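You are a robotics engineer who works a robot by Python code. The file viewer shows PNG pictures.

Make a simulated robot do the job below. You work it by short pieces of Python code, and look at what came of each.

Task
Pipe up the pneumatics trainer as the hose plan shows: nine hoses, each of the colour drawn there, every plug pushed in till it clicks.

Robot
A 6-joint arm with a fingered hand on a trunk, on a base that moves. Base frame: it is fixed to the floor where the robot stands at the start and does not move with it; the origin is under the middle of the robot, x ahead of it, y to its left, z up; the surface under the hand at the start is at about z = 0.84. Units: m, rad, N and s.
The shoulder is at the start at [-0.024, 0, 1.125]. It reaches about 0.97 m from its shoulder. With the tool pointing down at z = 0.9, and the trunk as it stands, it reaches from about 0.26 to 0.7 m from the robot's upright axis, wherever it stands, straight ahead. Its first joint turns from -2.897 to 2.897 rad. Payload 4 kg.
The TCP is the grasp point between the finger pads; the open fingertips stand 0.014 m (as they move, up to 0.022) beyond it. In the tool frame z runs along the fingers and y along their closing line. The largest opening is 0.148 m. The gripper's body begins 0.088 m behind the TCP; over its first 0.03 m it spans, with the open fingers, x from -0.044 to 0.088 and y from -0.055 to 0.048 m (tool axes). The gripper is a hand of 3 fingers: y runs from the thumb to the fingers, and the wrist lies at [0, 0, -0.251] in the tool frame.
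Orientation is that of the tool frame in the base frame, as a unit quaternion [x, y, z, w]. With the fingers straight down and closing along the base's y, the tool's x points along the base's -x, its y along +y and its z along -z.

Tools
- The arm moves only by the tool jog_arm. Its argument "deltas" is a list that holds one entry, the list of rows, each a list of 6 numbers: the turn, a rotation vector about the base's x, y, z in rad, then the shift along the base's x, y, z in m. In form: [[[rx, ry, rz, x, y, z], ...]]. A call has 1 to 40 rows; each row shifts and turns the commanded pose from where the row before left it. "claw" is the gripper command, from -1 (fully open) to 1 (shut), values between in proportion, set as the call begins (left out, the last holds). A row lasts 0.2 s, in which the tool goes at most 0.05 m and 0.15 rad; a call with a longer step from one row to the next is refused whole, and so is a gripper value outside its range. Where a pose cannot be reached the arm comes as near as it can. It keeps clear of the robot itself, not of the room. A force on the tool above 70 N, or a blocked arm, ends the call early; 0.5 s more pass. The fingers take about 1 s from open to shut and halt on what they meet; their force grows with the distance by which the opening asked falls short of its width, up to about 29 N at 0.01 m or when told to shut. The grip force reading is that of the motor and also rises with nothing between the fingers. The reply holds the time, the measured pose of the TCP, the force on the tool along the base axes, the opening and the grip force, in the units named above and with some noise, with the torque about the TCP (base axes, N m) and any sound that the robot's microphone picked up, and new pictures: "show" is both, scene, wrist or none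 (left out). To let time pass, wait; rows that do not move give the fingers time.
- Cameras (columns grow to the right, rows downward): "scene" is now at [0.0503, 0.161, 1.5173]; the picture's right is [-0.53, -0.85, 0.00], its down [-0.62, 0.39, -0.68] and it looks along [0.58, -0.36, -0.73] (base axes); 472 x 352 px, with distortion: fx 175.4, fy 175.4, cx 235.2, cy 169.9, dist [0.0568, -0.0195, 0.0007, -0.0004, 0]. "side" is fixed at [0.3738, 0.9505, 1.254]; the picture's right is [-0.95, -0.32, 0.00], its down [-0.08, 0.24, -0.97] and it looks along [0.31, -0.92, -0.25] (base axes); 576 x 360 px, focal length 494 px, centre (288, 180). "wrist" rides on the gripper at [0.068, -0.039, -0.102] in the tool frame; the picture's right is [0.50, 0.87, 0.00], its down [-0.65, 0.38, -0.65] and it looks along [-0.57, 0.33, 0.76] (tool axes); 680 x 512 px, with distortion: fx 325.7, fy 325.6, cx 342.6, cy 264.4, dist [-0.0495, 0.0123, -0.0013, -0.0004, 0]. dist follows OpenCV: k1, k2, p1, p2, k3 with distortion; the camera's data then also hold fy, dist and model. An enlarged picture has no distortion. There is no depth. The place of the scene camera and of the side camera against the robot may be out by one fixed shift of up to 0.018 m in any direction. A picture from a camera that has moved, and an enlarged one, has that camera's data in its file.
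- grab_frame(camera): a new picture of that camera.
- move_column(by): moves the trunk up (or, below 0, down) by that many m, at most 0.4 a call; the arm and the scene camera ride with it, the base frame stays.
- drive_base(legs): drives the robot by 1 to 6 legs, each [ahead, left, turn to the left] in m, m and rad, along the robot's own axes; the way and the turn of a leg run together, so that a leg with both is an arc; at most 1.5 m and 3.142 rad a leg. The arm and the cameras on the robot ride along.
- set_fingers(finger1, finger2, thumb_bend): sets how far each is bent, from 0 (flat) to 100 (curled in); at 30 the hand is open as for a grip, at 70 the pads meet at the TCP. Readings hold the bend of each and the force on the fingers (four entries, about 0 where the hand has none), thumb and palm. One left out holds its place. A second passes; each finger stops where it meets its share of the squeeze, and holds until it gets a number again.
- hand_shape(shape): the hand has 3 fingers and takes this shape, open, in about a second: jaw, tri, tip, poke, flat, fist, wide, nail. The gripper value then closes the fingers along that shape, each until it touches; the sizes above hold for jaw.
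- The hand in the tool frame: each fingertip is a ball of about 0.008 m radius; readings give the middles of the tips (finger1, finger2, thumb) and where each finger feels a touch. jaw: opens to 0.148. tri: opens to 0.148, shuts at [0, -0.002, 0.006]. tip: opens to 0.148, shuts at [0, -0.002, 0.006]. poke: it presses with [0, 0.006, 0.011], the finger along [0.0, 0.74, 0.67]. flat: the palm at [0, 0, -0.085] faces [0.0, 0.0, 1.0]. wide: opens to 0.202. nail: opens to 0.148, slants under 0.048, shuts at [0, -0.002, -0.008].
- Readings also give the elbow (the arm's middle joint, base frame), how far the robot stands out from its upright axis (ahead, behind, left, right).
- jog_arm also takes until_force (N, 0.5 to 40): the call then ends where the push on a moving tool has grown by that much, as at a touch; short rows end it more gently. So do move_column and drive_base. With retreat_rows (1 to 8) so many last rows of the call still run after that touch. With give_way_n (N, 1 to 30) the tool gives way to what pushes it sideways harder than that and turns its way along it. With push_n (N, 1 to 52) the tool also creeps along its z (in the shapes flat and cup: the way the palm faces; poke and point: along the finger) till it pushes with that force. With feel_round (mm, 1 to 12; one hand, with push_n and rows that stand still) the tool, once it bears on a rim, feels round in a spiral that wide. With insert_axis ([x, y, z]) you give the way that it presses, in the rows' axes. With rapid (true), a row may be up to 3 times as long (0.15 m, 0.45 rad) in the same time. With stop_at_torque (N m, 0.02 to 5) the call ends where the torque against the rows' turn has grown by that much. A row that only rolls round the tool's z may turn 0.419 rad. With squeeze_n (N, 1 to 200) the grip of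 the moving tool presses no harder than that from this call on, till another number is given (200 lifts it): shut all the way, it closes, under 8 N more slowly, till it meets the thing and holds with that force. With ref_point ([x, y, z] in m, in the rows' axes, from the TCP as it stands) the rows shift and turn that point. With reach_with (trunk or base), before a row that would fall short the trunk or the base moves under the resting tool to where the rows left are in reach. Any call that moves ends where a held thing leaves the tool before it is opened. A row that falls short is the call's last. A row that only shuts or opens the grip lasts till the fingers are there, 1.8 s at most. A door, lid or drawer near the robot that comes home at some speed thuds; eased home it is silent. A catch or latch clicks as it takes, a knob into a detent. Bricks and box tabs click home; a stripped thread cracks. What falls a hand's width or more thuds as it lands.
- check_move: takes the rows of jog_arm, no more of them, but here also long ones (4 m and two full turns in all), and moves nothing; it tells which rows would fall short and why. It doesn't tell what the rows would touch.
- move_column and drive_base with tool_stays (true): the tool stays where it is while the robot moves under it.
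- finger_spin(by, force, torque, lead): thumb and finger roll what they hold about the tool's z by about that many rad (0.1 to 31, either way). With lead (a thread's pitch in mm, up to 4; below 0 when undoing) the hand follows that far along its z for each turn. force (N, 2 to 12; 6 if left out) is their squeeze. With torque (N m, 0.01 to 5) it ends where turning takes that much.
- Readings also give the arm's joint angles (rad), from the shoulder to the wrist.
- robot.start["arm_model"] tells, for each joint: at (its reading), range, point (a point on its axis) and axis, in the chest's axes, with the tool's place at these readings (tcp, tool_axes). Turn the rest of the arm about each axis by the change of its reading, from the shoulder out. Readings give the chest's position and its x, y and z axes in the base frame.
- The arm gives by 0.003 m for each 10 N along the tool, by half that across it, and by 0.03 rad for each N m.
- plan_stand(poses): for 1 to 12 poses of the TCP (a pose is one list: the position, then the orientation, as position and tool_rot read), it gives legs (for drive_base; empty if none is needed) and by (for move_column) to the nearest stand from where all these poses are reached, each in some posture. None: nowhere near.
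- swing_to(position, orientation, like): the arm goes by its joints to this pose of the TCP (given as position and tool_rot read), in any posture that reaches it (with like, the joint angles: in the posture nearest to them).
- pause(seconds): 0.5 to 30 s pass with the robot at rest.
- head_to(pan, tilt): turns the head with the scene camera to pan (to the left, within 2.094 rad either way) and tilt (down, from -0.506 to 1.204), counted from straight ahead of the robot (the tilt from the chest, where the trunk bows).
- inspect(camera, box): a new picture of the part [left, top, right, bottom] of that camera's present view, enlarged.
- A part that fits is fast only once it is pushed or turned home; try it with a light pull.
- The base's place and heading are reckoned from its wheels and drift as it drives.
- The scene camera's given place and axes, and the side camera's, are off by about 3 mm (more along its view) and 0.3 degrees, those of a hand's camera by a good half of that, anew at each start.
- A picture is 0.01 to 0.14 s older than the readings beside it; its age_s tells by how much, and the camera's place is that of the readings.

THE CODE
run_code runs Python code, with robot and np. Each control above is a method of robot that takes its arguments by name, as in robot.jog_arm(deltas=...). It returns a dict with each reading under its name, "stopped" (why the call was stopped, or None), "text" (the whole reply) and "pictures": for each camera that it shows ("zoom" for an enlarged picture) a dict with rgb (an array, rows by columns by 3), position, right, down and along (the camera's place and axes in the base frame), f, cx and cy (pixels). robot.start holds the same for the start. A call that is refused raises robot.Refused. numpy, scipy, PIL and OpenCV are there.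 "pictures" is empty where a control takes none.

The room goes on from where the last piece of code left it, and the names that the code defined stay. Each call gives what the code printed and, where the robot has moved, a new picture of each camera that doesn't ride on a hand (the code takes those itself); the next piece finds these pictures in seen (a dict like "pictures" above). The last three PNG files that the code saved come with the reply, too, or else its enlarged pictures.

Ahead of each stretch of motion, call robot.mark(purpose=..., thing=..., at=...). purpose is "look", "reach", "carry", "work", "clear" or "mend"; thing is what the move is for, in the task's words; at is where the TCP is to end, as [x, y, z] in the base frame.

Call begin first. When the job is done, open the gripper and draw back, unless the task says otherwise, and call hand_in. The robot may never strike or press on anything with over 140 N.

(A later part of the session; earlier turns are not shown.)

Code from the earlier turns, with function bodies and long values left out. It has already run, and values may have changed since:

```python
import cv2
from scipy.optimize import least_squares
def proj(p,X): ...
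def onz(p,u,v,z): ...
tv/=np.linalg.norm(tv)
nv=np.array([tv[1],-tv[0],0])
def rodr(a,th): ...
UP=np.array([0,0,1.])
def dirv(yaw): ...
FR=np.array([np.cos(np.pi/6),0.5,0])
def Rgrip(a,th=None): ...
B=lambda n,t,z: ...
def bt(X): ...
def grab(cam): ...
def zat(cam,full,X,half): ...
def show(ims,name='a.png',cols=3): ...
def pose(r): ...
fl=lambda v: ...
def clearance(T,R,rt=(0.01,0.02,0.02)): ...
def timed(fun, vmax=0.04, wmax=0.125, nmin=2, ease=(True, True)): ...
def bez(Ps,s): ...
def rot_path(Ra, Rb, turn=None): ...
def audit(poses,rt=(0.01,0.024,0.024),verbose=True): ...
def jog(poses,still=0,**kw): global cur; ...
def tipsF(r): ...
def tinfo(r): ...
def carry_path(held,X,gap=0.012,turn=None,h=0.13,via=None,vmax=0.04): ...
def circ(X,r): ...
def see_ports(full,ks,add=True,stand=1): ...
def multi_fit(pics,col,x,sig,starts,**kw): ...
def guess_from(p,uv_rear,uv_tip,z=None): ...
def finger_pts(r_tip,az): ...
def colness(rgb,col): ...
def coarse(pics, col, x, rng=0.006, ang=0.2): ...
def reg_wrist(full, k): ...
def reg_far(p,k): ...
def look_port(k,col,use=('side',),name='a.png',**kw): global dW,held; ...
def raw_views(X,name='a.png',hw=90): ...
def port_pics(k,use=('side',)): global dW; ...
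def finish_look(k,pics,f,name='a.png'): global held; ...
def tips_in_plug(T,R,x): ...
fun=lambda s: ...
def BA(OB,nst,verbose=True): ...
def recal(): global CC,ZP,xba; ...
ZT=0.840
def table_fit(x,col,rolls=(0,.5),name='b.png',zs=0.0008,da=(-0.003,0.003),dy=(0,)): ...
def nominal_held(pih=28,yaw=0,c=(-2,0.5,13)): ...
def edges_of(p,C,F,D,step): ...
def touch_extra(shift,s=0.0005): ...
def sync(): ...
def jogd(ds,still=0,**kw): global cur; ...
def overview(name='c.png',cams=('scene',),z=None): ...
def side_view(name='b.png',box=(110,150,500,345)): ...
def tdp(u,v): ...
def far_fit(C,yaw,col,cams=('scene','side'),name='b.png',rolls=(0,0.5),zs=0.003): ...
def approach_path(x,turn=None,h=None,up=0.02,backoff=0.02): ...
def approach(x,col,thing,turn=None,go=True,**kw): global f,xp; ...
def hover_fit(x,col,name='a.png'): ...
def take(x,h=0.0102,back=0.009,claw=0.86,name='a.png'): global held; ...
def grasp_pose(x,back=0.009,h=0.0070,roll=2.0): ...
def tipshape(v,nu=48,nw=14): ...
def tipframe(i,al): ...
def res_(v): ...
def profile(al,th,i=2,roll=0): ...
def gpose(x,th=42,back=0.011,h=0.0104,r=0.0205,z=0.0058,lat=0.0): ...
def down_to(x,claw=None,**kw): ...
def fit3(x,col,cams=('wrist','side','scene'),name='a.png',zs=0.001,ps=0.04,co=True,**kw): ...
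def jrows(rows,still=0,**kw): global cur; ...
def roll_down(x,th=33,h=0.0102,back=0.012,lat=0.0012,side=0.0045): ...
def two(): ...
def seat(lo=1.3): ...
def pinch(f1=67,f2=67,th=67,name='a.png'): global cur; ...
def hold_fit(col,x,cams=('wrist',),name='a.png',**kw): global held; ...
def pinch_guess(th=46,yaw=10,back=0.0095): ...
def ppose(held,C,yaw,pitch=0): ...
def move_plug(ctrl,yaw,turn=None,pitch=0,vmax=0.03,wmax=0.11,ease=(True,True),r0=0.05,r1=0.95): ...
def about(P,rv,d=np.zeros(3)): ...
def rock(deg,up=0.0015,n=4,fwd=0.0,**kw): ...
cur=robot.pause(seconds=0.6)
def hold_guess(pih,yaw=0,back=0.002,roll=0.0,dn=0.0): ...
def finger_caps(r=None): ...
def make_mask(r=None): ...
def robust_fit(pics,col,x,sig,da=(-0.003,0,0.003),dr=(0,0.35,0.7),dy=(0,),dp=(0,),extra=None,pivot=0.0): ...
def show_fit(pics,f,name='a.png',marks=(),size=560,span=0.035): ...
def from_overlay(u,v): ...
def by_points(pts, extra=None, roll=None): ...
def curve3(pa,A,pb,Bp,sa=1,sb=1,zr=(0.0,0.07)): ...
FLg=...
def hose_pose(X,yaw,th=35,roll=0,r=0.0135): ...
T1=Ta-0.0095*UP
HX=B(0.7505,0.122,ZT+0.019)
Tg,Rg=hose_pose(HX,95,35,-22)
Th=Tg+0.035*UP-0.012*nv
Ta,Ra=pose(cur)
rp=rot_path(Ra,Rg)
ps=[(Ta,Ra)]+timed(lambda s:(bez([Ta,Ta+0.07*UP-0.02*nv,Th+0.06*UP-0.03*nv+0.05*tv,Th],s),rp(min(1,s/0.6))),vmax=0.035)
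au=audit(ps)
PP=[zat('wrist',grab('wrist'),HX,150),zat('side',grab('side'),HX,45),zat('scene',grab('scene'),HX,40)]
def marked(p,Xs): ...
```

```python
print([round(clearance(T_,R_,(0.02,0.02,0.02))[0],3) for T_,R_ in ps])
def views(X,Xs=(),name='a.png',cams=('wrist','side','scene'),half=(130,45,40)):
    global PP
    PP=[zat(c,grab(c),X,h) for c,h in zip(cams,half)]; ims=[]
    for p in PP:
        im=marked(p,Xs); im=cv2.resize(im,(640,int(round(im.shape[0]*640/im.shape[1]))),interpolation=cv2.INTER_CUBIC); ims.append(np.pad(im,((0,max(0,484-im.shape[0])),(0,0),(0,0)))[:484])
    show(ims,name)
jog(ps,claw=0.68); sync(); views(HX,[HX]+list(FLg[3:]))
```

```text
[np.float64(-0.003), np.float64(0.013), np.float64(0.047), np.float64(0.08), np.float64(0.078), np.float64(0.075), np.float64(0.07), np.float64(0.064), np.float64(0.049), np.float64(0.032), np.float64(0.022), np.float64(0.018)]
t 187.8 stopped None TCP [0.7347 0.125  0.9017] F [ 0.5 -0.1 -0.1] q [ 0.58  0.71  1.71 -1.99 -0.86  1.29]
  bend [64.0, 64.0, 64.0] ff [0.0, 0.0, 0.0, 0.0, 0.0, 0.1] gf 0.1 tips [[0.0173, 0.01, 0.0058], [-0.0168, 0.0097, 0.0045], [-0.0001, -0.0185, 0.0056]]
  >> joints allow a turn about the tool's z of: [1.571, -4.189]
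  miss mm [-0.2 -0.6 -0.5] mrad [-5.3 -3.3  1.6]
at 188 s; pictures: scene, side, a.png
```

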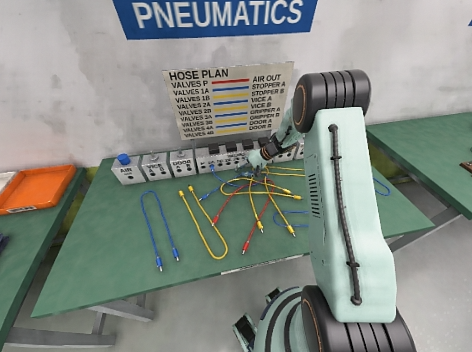

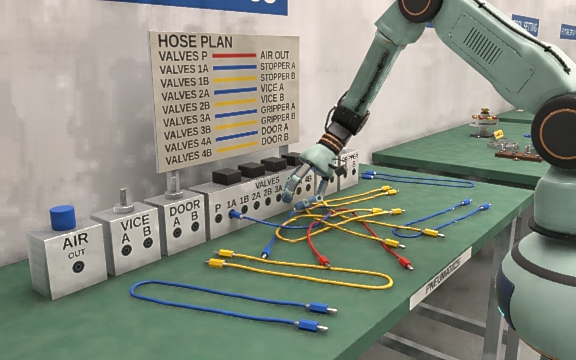

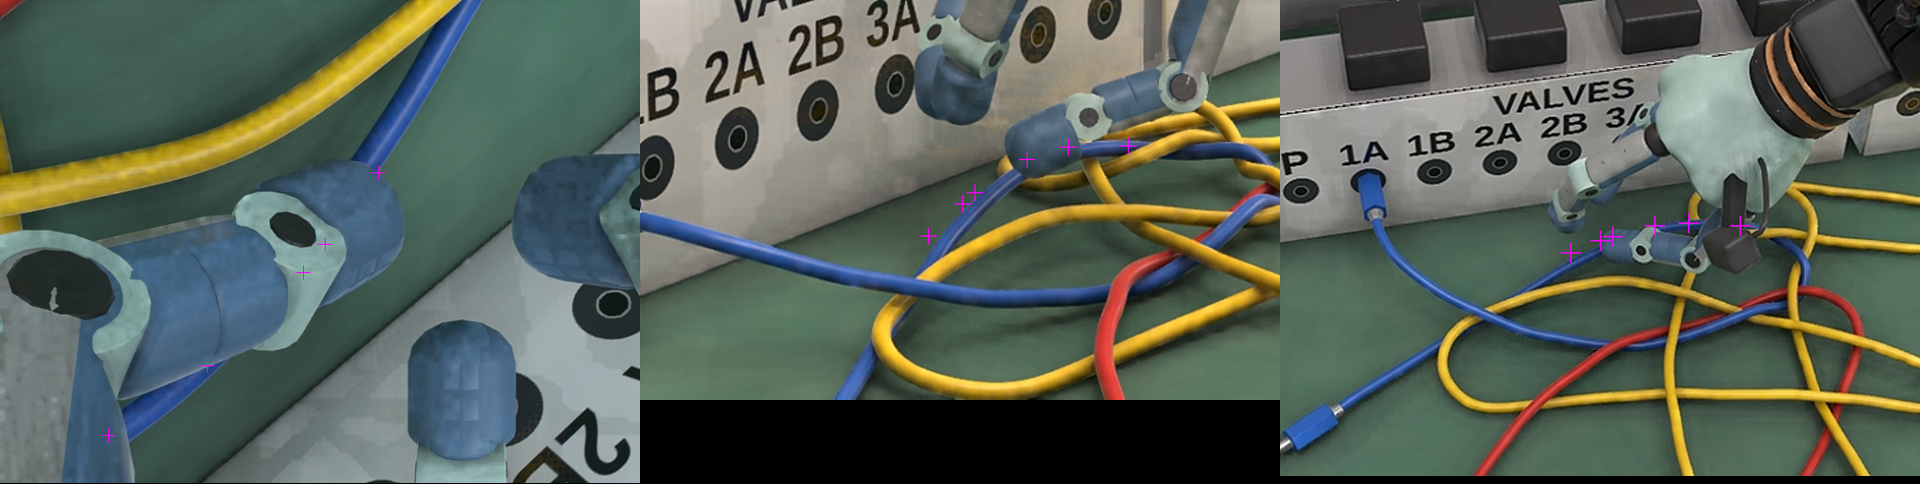

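```python
sideL=[(u-640,v) for u,v in [(850,385),(885,330),(925,268),(950,232),(985,200),(1020,172),(1090,149),(1150,147)]]
wristL=[(470,5),(420,85),(370,160),(290,268),(205,365),(130,420)]
print('scene-side'); A1=curve3(PP[2],[(u-1280,v) for u,v in [(1540,285),(1570,267),(1600,251),(1650,232),(1685,227)]],PP[1],sideL,640/472,640/576)
print('wrist-side'); A2=curve3(PP[0],[(470,5),(420,85),(370,160),(205,365),(130,420)],PP[1],sideL,640/680,640/576)
print('scene-wrist'); A3=curve3(PP[2],[(u-1280,v) for u,v in [(1570,267),(1600,251),(1650,232)]],PP[0],wristL,640/472,640/680)
```

```text
scene-side
[0.702 0.17  0.043] 0.1
[0.722 0.148 0.031] 0.5
[0.738 0.126 0.023] 0.4
[0.746 0.092 0.025] 0.2
[0.746 0.069 0.025] 0.2
wrist-side
[0.723 0.171 0.019] 0.3
[0.716 0.145 0.037] 0.1
[0.737 0.138 0.021] 1.7
[0.764 0.087 0.011] 0.1
[0.751 0.07  0.023] 0.2
scene-wrist
[0.724 0.148 0.03 ] 0.6
[0.731 0.127 0.031] 0.7
[0.733 0.096 0.04 ] 0.3
at 188 s; pictures: none, as the robot has not moved
```

```python
obs=[(PP[2],np.array([(u-1280,v) for u,v in [(1400,372),(1430,350),(1540,285),(1570,267),(1600,251),(1650,232),(1685,227)]])*472/640),(PP[1],np.array(sideL)*576/640),(PP[0],np.array([(470,5),(420,85),(370,160),(205,365),(130,420)])*680/640)]
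from scipy.interpolate import CubicSpline
tk=np.array([0.03,0.07,0.11,0.15,0.19,0.23,0.27]); tt=np.linspace(0.03,0.27,400)
def crv(v): return np.outer(CubicSpline(tk,v[:7])(tt),nv)+np.outer(tt,tv)+np.outer(ZT+CubicSpline(tk,v[7:])(tt),UP)
def res(v):
    X=crv(v); o=[]
    for p,uv in obs:
        U=proj(p,X); d=np.linalg.norm(uv[:,None]-U[None],axis=2); j=d.argmin(1).clip(1,398); e=U[j+1]-U[j-1]; e/=np.linalg.norm(e,axis=1)[:,None]
        o.append(np.cross(e,uv-U[j])/(p['f']/((X[j]-p['position'])@p['along']))/0.0007)
    return np.r_[np.concatenate(o),(v[12:]-0.004)/0.001,np.diff(v[:7],2)/0.01,np.diff(v[7:],2)/0.008]
v0=np.r_[0.745,0.747,0.745,0.737,0.722,0.705,0.683,0.02,0.025,0.02,0.011,0.004,0.003,0.004]
o=least_squares(res,v0,x_scale=1e-3); print(np.c_[tk,o.x[:7],o.x[7:]].round(4)); print(o.fun.round(1)); CV=crv(o.x)
views(HX,CV[::33])
```

```text
[[0.03   0.7435 0.0186]
 [0.07   0.7478 0.0251]
 [0.11   0.7403 0.0279]
 [0.15   0.7262 0.0262]
 [0.19   0.7153 0.0167]
 [0.23   0.7029 0.0044]
 [0.27   0.6786 0.0037]]
[-0.5  0.  -2.2 -0.7 -0.2 -0.4 -1.9  0.7 -0.5  0.7  2.  -0.9 -1.3 -0.3  0.1  0.3  0.5  0.6  2.6  1.2  0.4 -0.3 -1.2 -0.7  0.3 -0.1 -1.2 -0.5 -0.6 -1.  -0.3
  1.4]
at 188 s; pictures: a.png
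```

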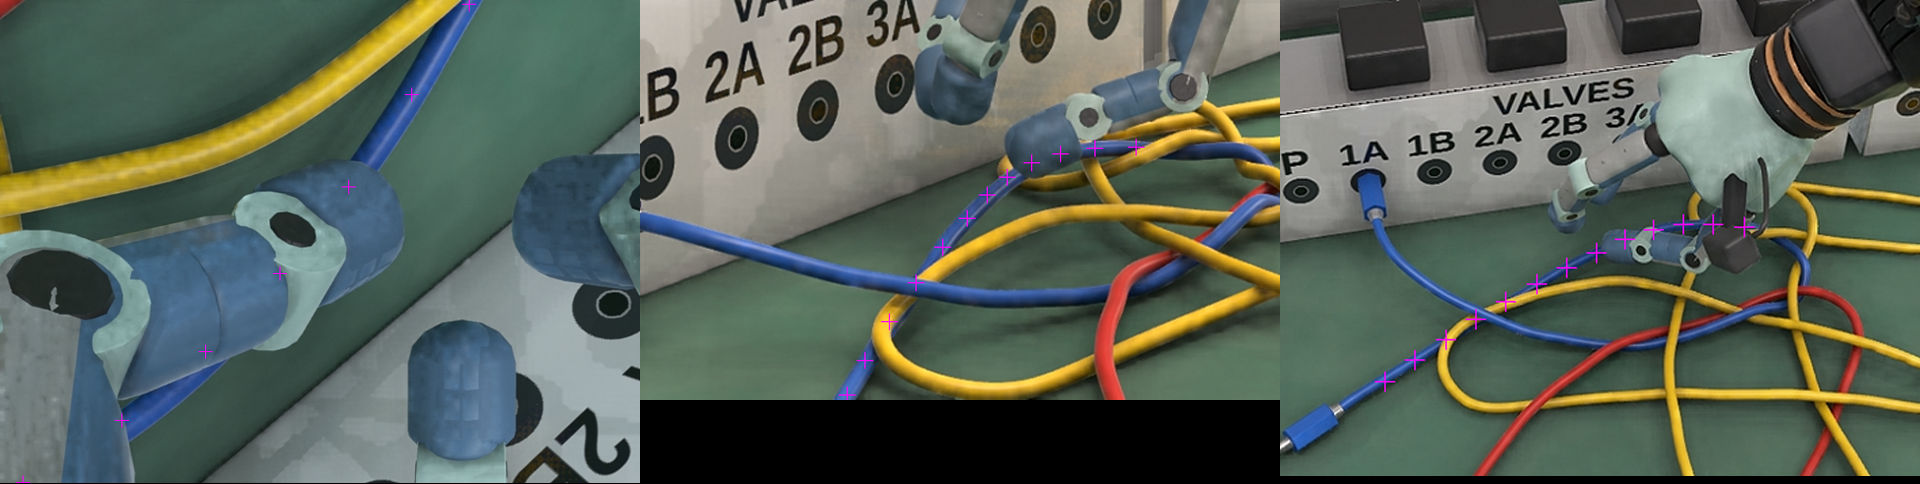

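```python
HX=B(0.7435,0.125,ZT+0.0168); Tg,Rg=hose_pose(HX,103,38,-20); print(np.round(clearance(Tg,Rg,(0.019,0.019,0.019)),3))
Ta,Ra=pose(cur); rp=rot_path(Ra,Rg); ps=timed(lambda s:(bez([Ta,Tg+0.02*UP-0.005*nv,Tg],s),rp(min(1,s/0.7))),vmax=0.014,nmin=3); au=audit(ps)
if au['box']>0.002:
    jog(ps); tinfo(cur); sync(); views(HX,[HX],half=(90,30,30))
```

```text
[ 0.006 -0.001]
audit {'n': 5.0, 'err': 0.0, 'lim': 0.748, 'j5': 0.89, 'dq': 0.07, 'box': 0.005, 'table': -0.004} q_end [ 0.59  0.86  1.53 -2.11 -1.    1.3 ]
t 189.3 stopped None TCP [0.7394 0.1278 0.8647] F [-0.5  0.5  1.4] q [ 0.58  0.86  1.53 -2.1  -1.    1.3 ]
  bend [64.0, 64.0, 64.0] ff [0.0, 0.0, 0.0, 0.1, 0.8, 0.0] gf 0.0 tips [[0.0173, 0.01, 0.0058], [-0.0168, 0.0097, 0.0045], [-0.0001, -0.0185, 0.0056]]
  >> touch: [-, -, [-0.0051, -0.0207, 0.015]]
  >> joints allow a turn about the tool's z of: [1.571, -4.189]
  miss mm [-0.3  0.2 -0.6] mrad [-0.5  0.3 -0.6]
  touch th [-14.8  15.4  15. ] h -0.2
at 189 s; pictures: scene, side, a.png
```

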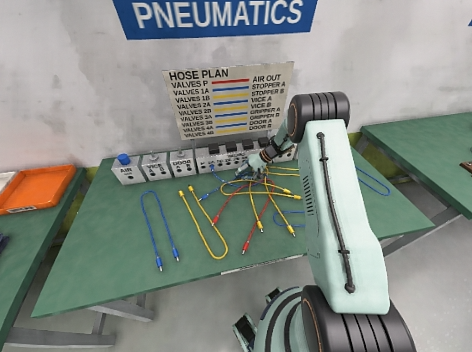

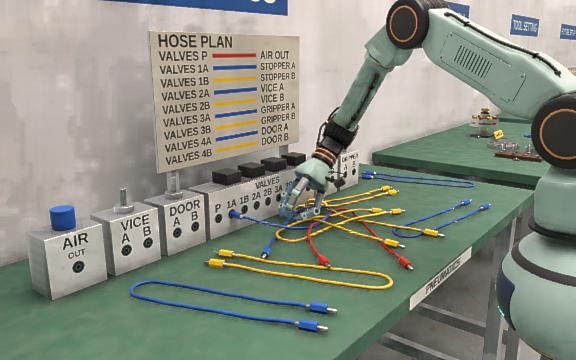

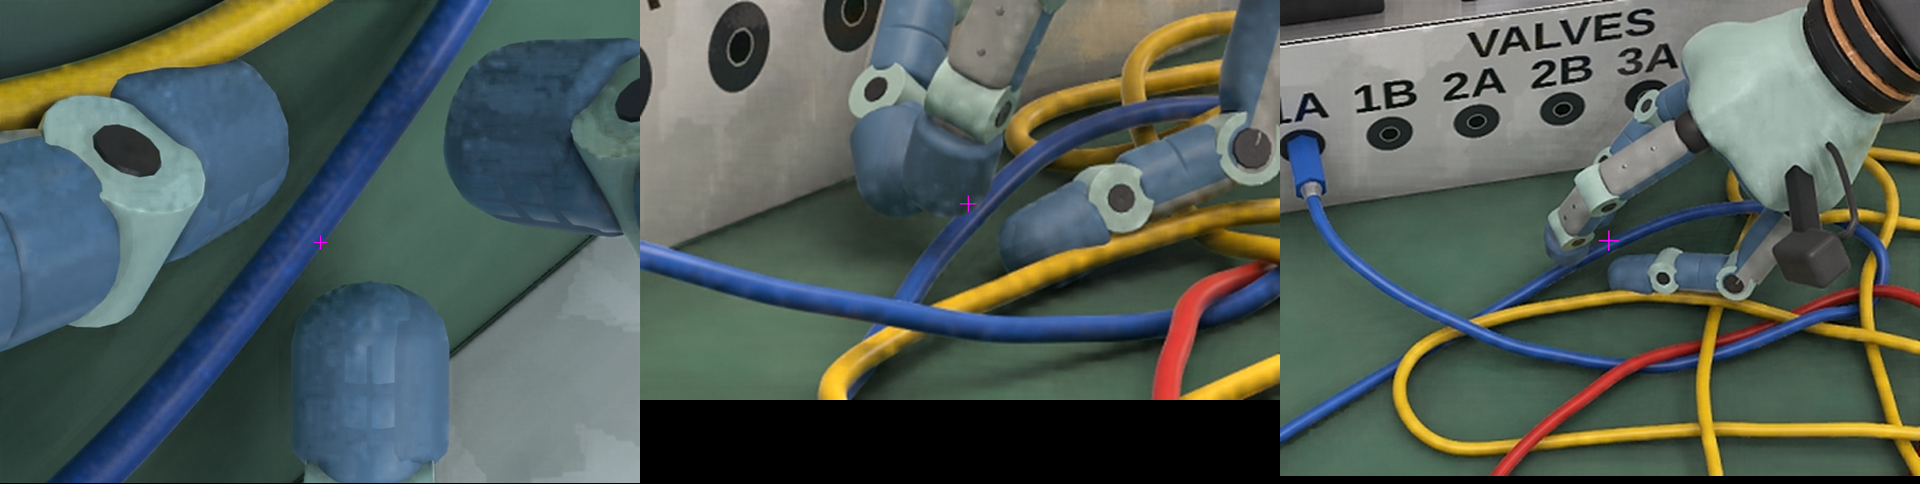

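```python
jog([],still=4,claw=1.0,squeeze_n=6); tinfo(cur); sync(); print(tipsF(cur).round(1).tolist()); views(HX,[HX],half=(90,30,30))
```

```text
t 191.2 stopped None TCP [0.7395 0.1278 0.8644] F [-0.1 -0.  -0.4] q [ 0.58  0.86  1.53 -2.1  -1.    1.3 ]
  bend [69.0, 68.0, 70.0] ff [0.0, 0.0, 0.0, 0.1, 0.0, 0.0] gf 5.9 tips [[0.0074, 0.0048, 0.0084], [-0.0104, 0.0067, 0.0074], [0.0005, -0.0093, 0.0072]]
  >> mean force: [-0.32, -0.2, 0.26]
  >> joints allow a turn about the tool's z of: [1.571, -4.189]
[[8.8, -0.5, 8.4], [-5.7, -11.0, 7.4], [-4.2, 8.3, 7.2]]
at 191 s; pictures: scene, side, a.png
```

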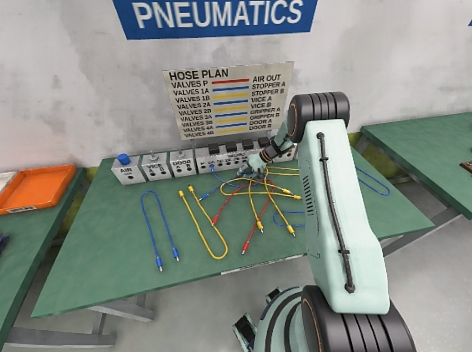

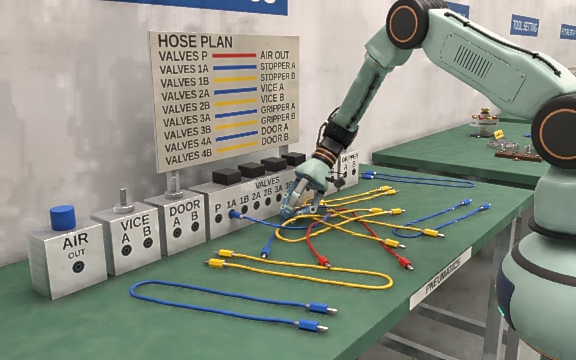

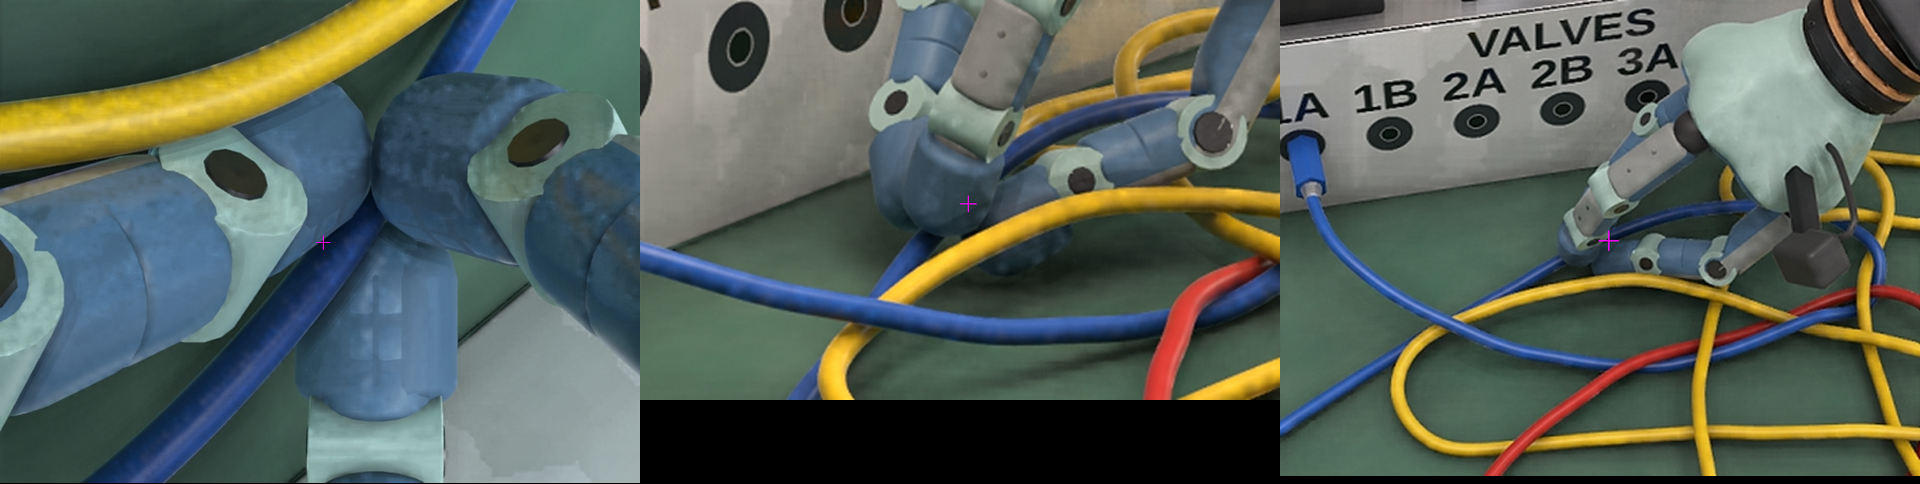

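```python
Ta,Ra=pose(cur); Tb=Ta+0.05*UP-0.025*tv+0.002*nv
ps=timed(lambda s:(bez([Ta,Ta+0.02*UP,Tb],s),Ra),vmax=0.015); audit(ps)
jog(ps,claw=1.0,squeeze_n=14); tinfo(cur); sync(); print(tipsF(cur).round(1).tolist()); T,R=pose(cur); views(T,[],half=(130,80,55))
```

```text
audit {'n': 6.0, 'err': 0.0, 'lim': 0.691, 'j5': 1.003, 'dq': 0.021, 'box': 0.004, 'table': 0.001} q_end [ 0.63  0.79  1.51 -2.17 -1.08  1.36]
t 192.7 stopped None TCP [0.7402 0.1032 0.9146] F [0.2 0.2 0.6] q [ 0.63  0.79  1.51 -2.17 -1.08  1.36]
  bend [69.0, 68.0, 70.0] ff [0.0, 0.0, 0.0, 0.0, 0.0, 0.0] gf 13.9 tips [[0.0061, 0.0047, 0.0081], [-0.0104, 0.0067, 0.0074], [0.0005, -0.0093, 0.0072]]
  >> joints allow a turn about the tool's z of: [1.571, -4.363]
  miss mm [-1.1  0.7  0.8] mrad [ 1.5  1.4 -1.2]
[[7.6, -1.0, 8.1], [-5.7, -11.0, 7.4], [-4.2, 8.3, 7.2]]
at 193 s; pictures: scene, side, a.png
```

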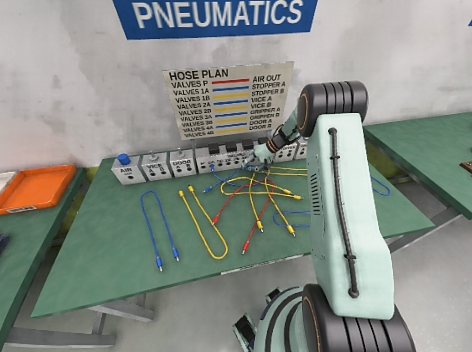

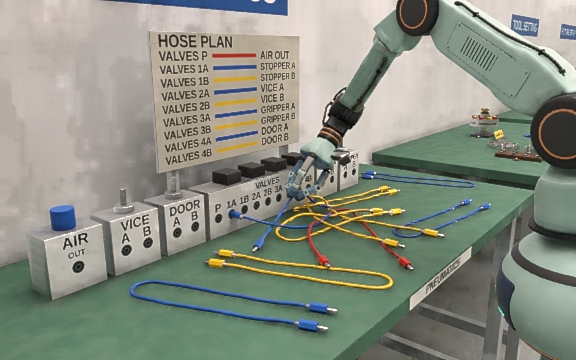

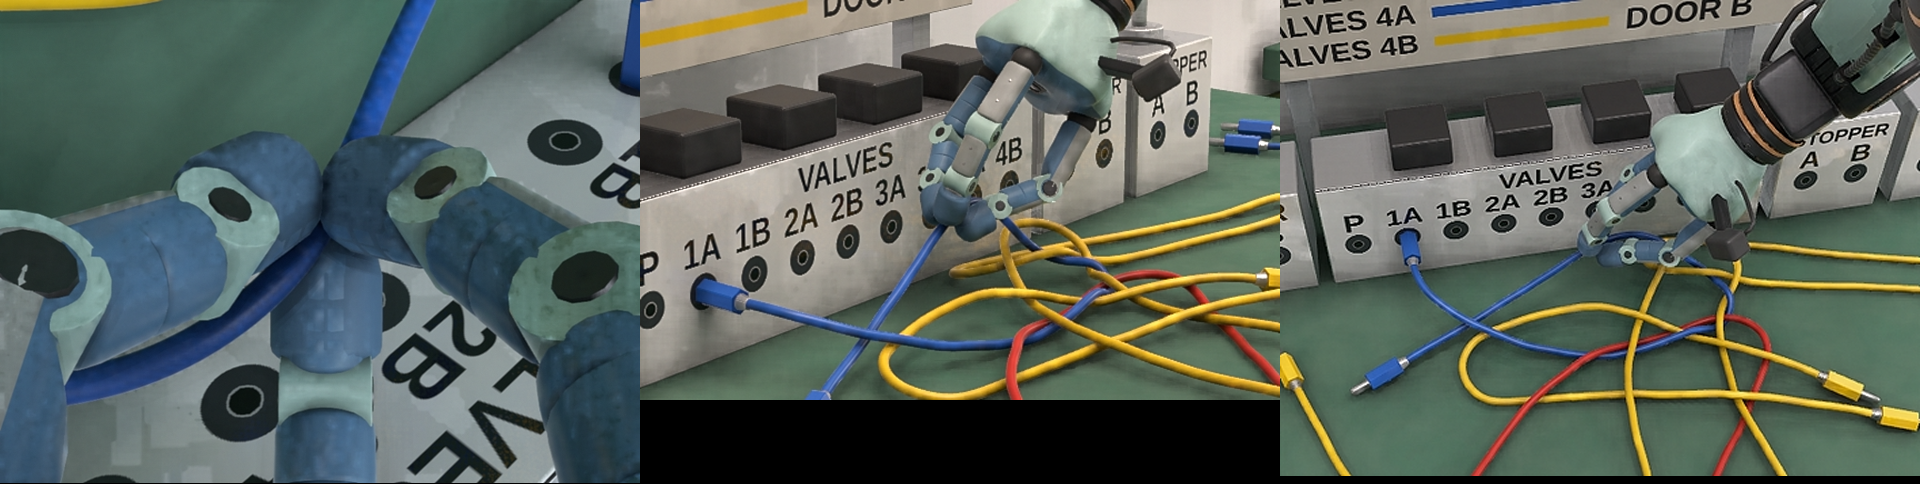

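```python
Ta,Ra=pose(cur); Tb=Ta+0.075*UP-0.105*tv-0.008*nv
ps=timed(lambda s:(bez([Ta,Ta+0.045*UP-0.04*tv,Tb],s),Ra),vmax=0.02); au=audit(ps)
if au['box']>0.003 and au['lim']>0.05:
    jog(ps); sync(); T,R=pose(cur); views(B(0.72,0.1,ZT+0.06),[],cams=('side','scene'),half=(100,60))
```

```text
audit {'n': 9.0, 'err': 0.0, 'lim': 0.558, 'j5': 1.091, 'dq': 0.032, 'box': 0.004, 'table': 0.052} q_end [ 0.82  0.74  1.37 -2.3  -1.31  1.43]
t 195.0 stopped None TCP [ 0.7329 -0.0031  0.9899] F [ 0.5  0.7 -0.6] q [ 0.82  0.74  1.36 -2.3  -1.31  1.43]
  bend [69.0, 68.0, 70.0] ff [0.0, 0.1, 0.1, 0.0, 0.0, 0.0] gf 14.1 tips [[0.0061, 0.0047, 0.0081], [-0.0104, 0.0067, 0.0074], [0.0005, -0.0093, 0.0072]]
  >> joints allow a turn about the tool's z of: [1.571, -4.363]
  miss mm [-0.1 -1.8  0.2] mrad [ 1.5 -0.5 -1.2]
at 195 s; pictures: scene, side, a.png
```

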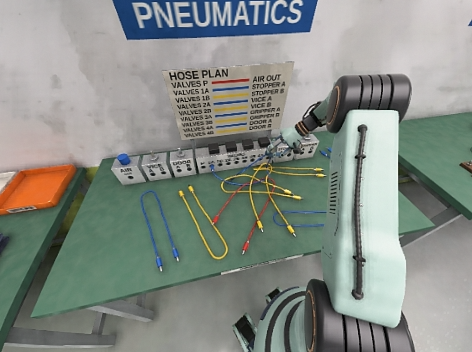

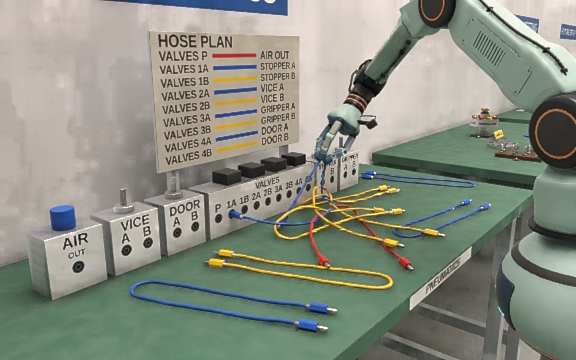

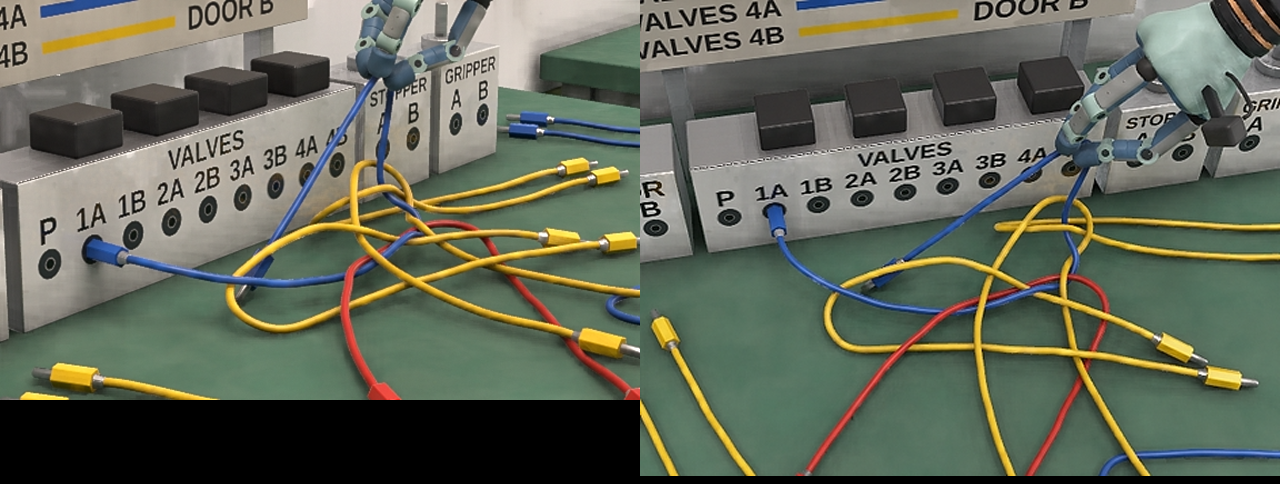

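```python
Ta,Ra=pose(cur); Tb=Ta+0.025*UP-0.06*tv-0.01*nv; lax=np.cross(UP,dirv(np.radians(100)))
def fun(s):
    u=np.clip((s-0.55)/0.45,0,1); return bez([Ta,Ta+0.015*UP-0.06*tv,Tb,Tb],s),rodr(lax,-np.radians(28)*u)@Ra
ps=timed(fun,vmax=0.02,wmax=0.1); au=audit(ps)
if au['box']>0.003 and au['lim']>0.05:
    jog(ps); sync(); T,R=pose(cur); views(B(0.72,0.07,ZT+0.07),[],cams=('side','scene'),half=(100,65))
```

```text
audit {'n': 10.0, 'err': 0.0, 'lim': 0.171, 'j5': 1.325, 'dq': 0.087, 'box': 0.032, 'table': 0.122} q_end [ 0.98  1.06  0.98 -2.08 -1.84  1.52]
t 197.5 stopped None TCP [ 0.7235 -0.0614  1.0123] F [-0.3 -0.6 -1.5] q [ 0.98  1.06  0.98 -2.08 -1.84  1.52]
  bend [70.0, 69.0, 70.0] ff [0.0, 0.1, 0.0, 0.0, 0.1, 0.0] gf 13.3 tips [[0.0049, 0.0057, 0.0068], [-0.0083, 0.0066, 0.0058], [-0.0003, -0.007, 0.008]]
  >> joints allow a turn about the tool's z of: [1.396, -4.538]
  miss mm [ 0.8  1.  -1.7] mrad [ 0.  -2.   5.3]
at 198 s; pictures: scene, side, a.png
```

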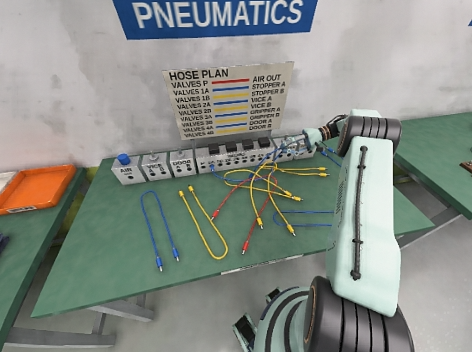

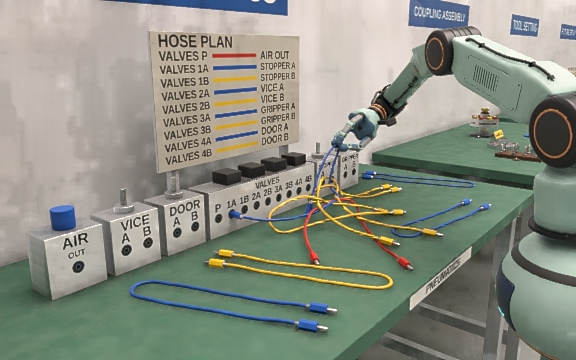

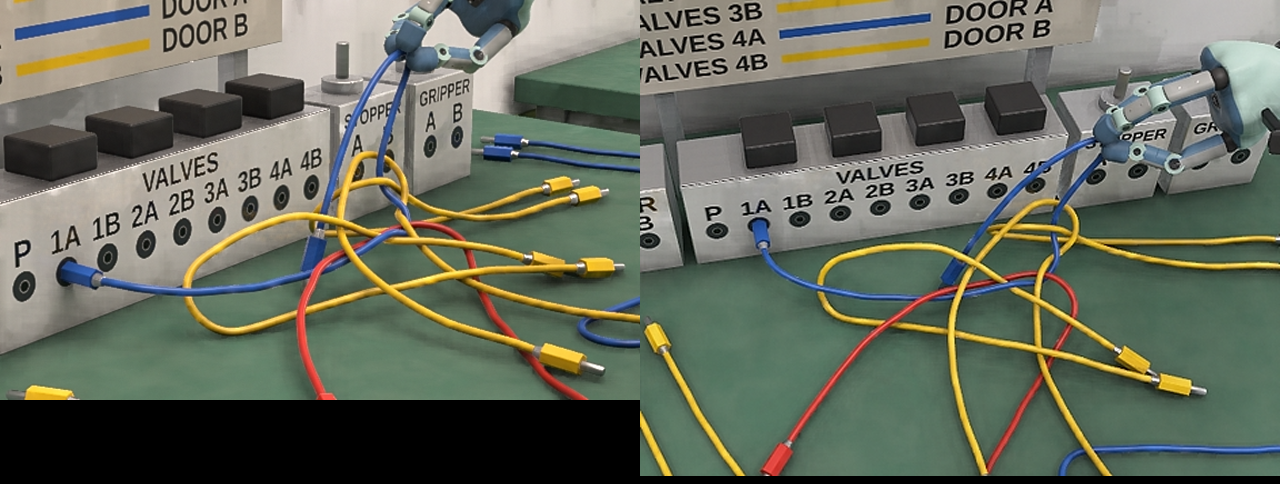

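```python
Ta,Ra=pose(cur); Tb=Ta+0.062*UP+0.02*tv+0.008*nv
ps=timed(lambda s:(bez([Ta,Ta+0.04*UP+0.008*nv,Tb],s),rodr(lax,np.radians(14)*s)@Ra),vmax=0.02,wmax=0.1); au=audit(ps)
if au['box']>0.003 and au['lim']>0.05:
    jog(ps); sync(); T,R=pose(cur); views(B(0.72,0.05,ZT+0.10),[],cams=('side','scene'),half=(110,70))
```

```text
audit {'n': 5.0, 'err': 0.0, 'lim': 0.179, 'j5': 1.696, 'dq': 0.071, 'box': 0.043, 'table': 0.146} q_end [ 0.93  0.83  1.09 -2.21 -1.7   1.55]
t 199.1 stopped None TCP [ 0.7315 -0.0424  1.0765] F [-0.7  0.9 -1. ] q [ 0.93  0.82  1.1  -2.21 -1.69  1.56]
  bend [70.0, 69.0, 70.0] ff [0.1, 0.0, 0.0, 0.0, 0.0, 0.0] gf 13.9 tips [[0.0049, 0.0057, 0.0068], [-0.0083, 0.0066, 0.0058], [-0.0003, -0.007, 0.008]]
  >> joints allow a turn about the tool's z of: [1.396, -4.538]
  miss mm [0.2 1.5 1.1] mrad [-1.4  3.3 -2.9]
at 200 s; pictures: scene, side, a.png
```

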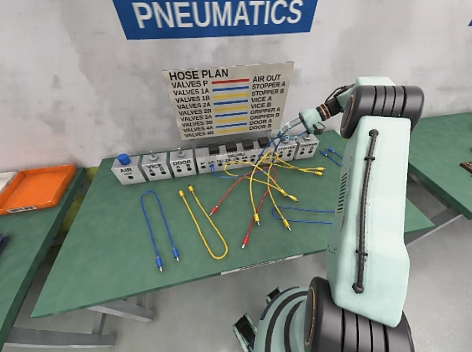

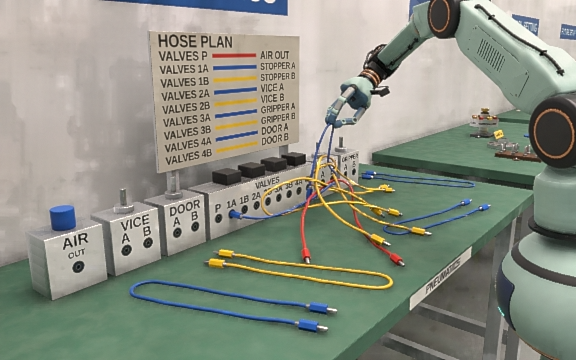

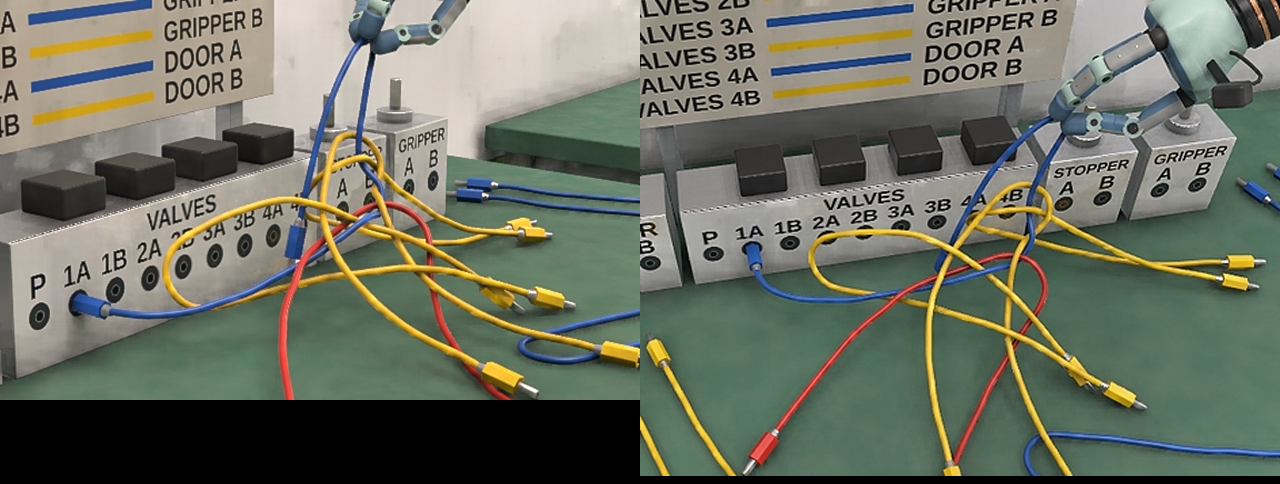

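```python
print(cur['finger_gap'])
jog([],still=6,claw=0.935); sync(); print(cur['finger_gap'],tipsF(cur).round(1).tolist()); T,R=pose(cur)
views(B(0.72,0.05,ZT+0.10),[],cams=('side','scene'),half=(110,70)); raw_views(T,'b.png');
```

```text
0.0003
t 203.9 stopped None TCP [ 0.7315 -0.042   1.076 ] F [0.2 0.8 0. ] q [ 0.93  0.82  1.1  -2.21 -1.69  1.56]
  bend [72.0, 69.0, 68.0] ff [0.0, 0.1, 0.0, 0.0, 0.1, 0.1] gf 3.3 tips [[0.0054, 0.003, 0.0029], [-0.0088, 0.0055, 0.0062], [0.0004, -0.0105, 0.0057]]
  >> mean force: [0.22, 0.83, -0.51]
  >> joints allow a turn about the tool's z of: [1.396, -4.538]
0.0054 [[6.2, 0.1, 2.9], [-4.9, -9.2, 6.2], [-4.9, 9.3, 5.7]]
at 204 s; pictures: scene, side, a.png, b.png
```

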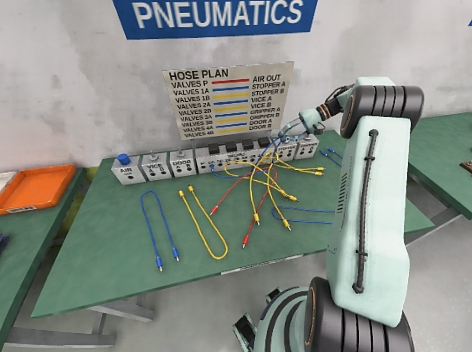

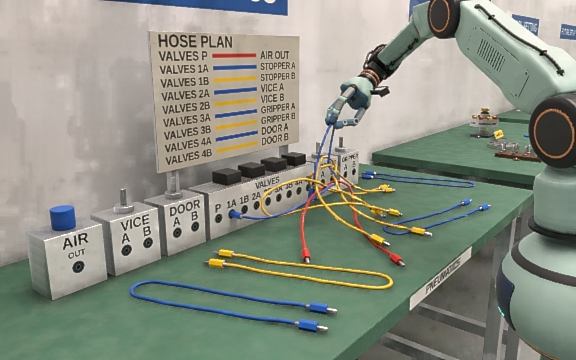

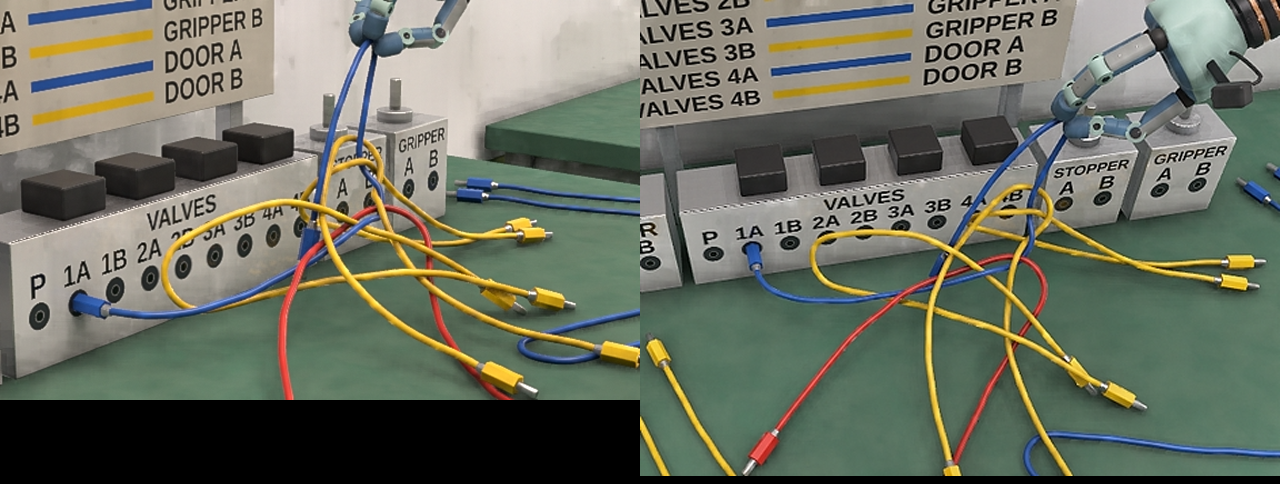

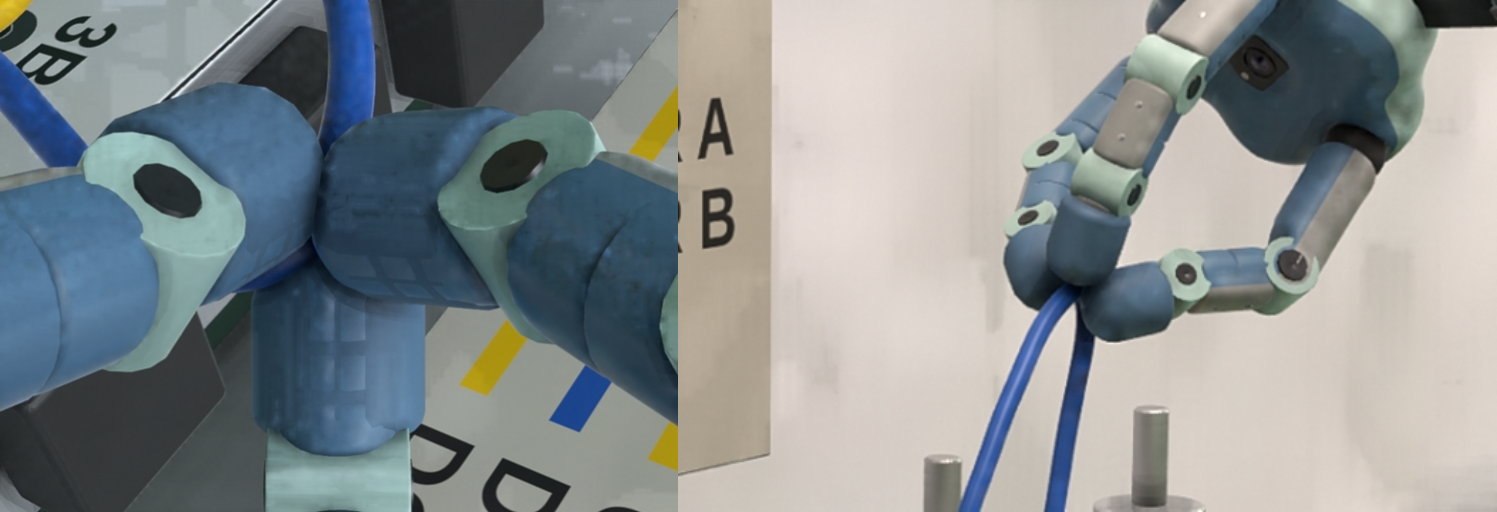

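```python
X=B(0.71,0.05,ZT+0.07); views(X,[],cams=('side','scene','wrist'),half=(50,35,170))
```

```text
at 204 s; pictures: a.png
```

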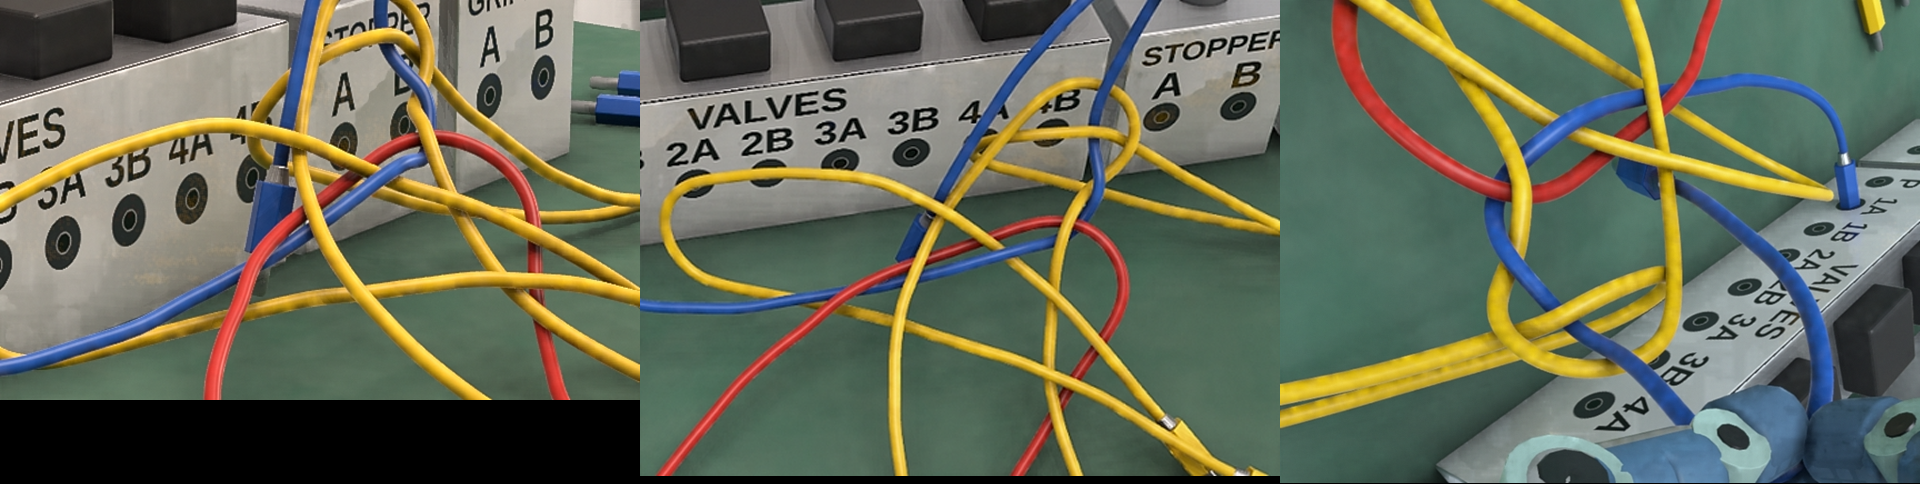

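```python
def tri_views(pts):
    rs=[]
    for u,v in pts:
        i=int(u//640); p=PP[i]; s=p['rgb'].shape[1]/640; rs.append((p,(u-640*i)*s,v*s))
    def res(X): return np.concatenate([(proj(p,X)[0]-[u,v])/p['f']*np.linalg.norm(X-p['position']) for p,u,v in rs])
    o=least_squares(res,onz(rs[0][0],rs[0][1],rs[0][2],ZT+0.03),x_scale=1e-3); print((bt(o.x)-[0,0,ZT]).round(4),'res mm',(np.abs(o.fun).max()*1e3).round(1)); return o.x
tri_views([(274,183),(924,217),(1655,178)]); tri_views([(268,248),(906,256)]); tri_views([(425,158),(1075,235)]); tri_views([(262,150),(975,150),(1668,283)]);
```

```text
[0.7187 0.0679 0.0796] res mm 2.7
[0.7157 0.078  0.0575] res mm 1.1
[ 0.697  -0.0047  0.078 ] res mm 0.8
[0.75   0.0383 0.0905] res mm 8.2
at 204 s; pictures: none, as the robot has not moved
```

```python
Ta,Ra=pose(cur); Tb=Ta-0.085*UP+0.035*tv-0.06*nv
ps=timed(lambda s:(bez([Ta,Ta-0.03*UP+0.04*nv+0.005*tv,Ta-0.07*UP+0.02*nv+0.015*tv,Tb],s),rodr(lax,np.radians(10)*s)@Ra),vmax=0.018,wmax=0.1); au=audit(ps)
if au['box']>0.003 and au['lim']>0.05:
    jog(ps); sync(); T,R=pose(cur); views(B(0.70,0.07,ZT+0.05),[],cams=('side','scene'),half=(90,60))
```

```text
audit {'n': 10.0, 'err': 0.0, 'lim': 0.322, 'j5': 1.327, 'dq': 0.092, 'box': 0.04, 'table': 0.122} q_end [ 0.89  0.66  1.58 -2.28 -1.33  1.29]
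t 206.4 stopped None TCP [ 0.6708 -0.0076  0.9922] F [-0.6  0.3 -0.2] q [ 0.89  0.66  1.58 -2.27 -1.33  1.29]
  bend [70.0, 68.0, 69.0] ff [0.0, 0.0, 0.1, 0.0, 0.0, 0.0] gf 0.5 tips [[0.0077, 0.005, 0.0061], [-0.0099, 0.0056, 0.007], [0.0004, -0.0105, 0.0057]]
  >> joints allow a turn about the tool's z of: [1.571, -4.189]
  miss mm [-0.3  0.9  0.7] mrad [ 4.6 -0.4  3.7]
at 206 s; pictures: scene, side, a.png
```

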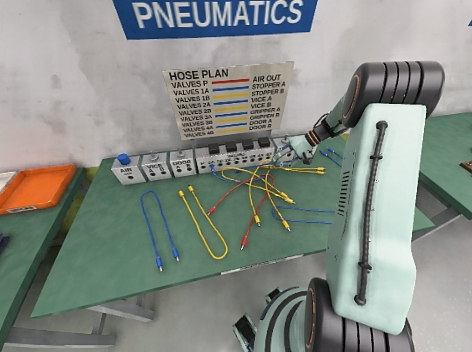

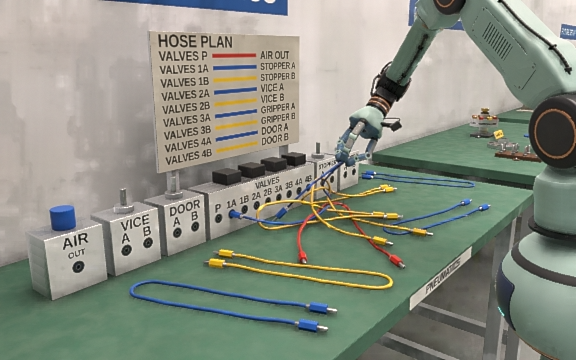

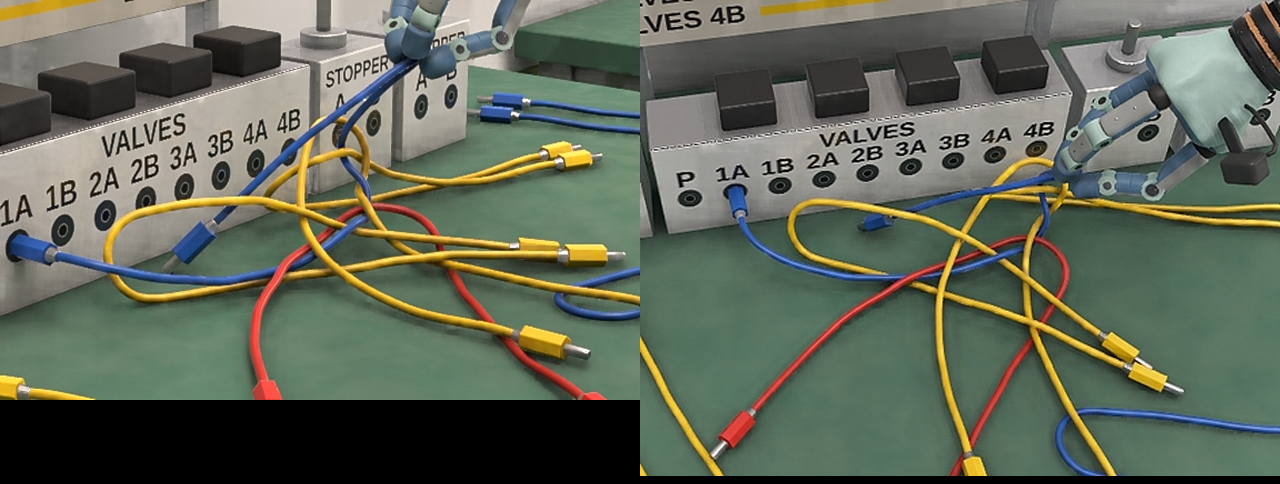

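```python
T,R=pose(cur); views(T,[],half=(150,35,30),name='a.png'); views(B(0.74,0.12,ZT+0.03),[],cams=('side','scene','wrist'),half=(50,35,200),name='b.png')
```

```text
at 206 s; pictures: a.png, b.png
```

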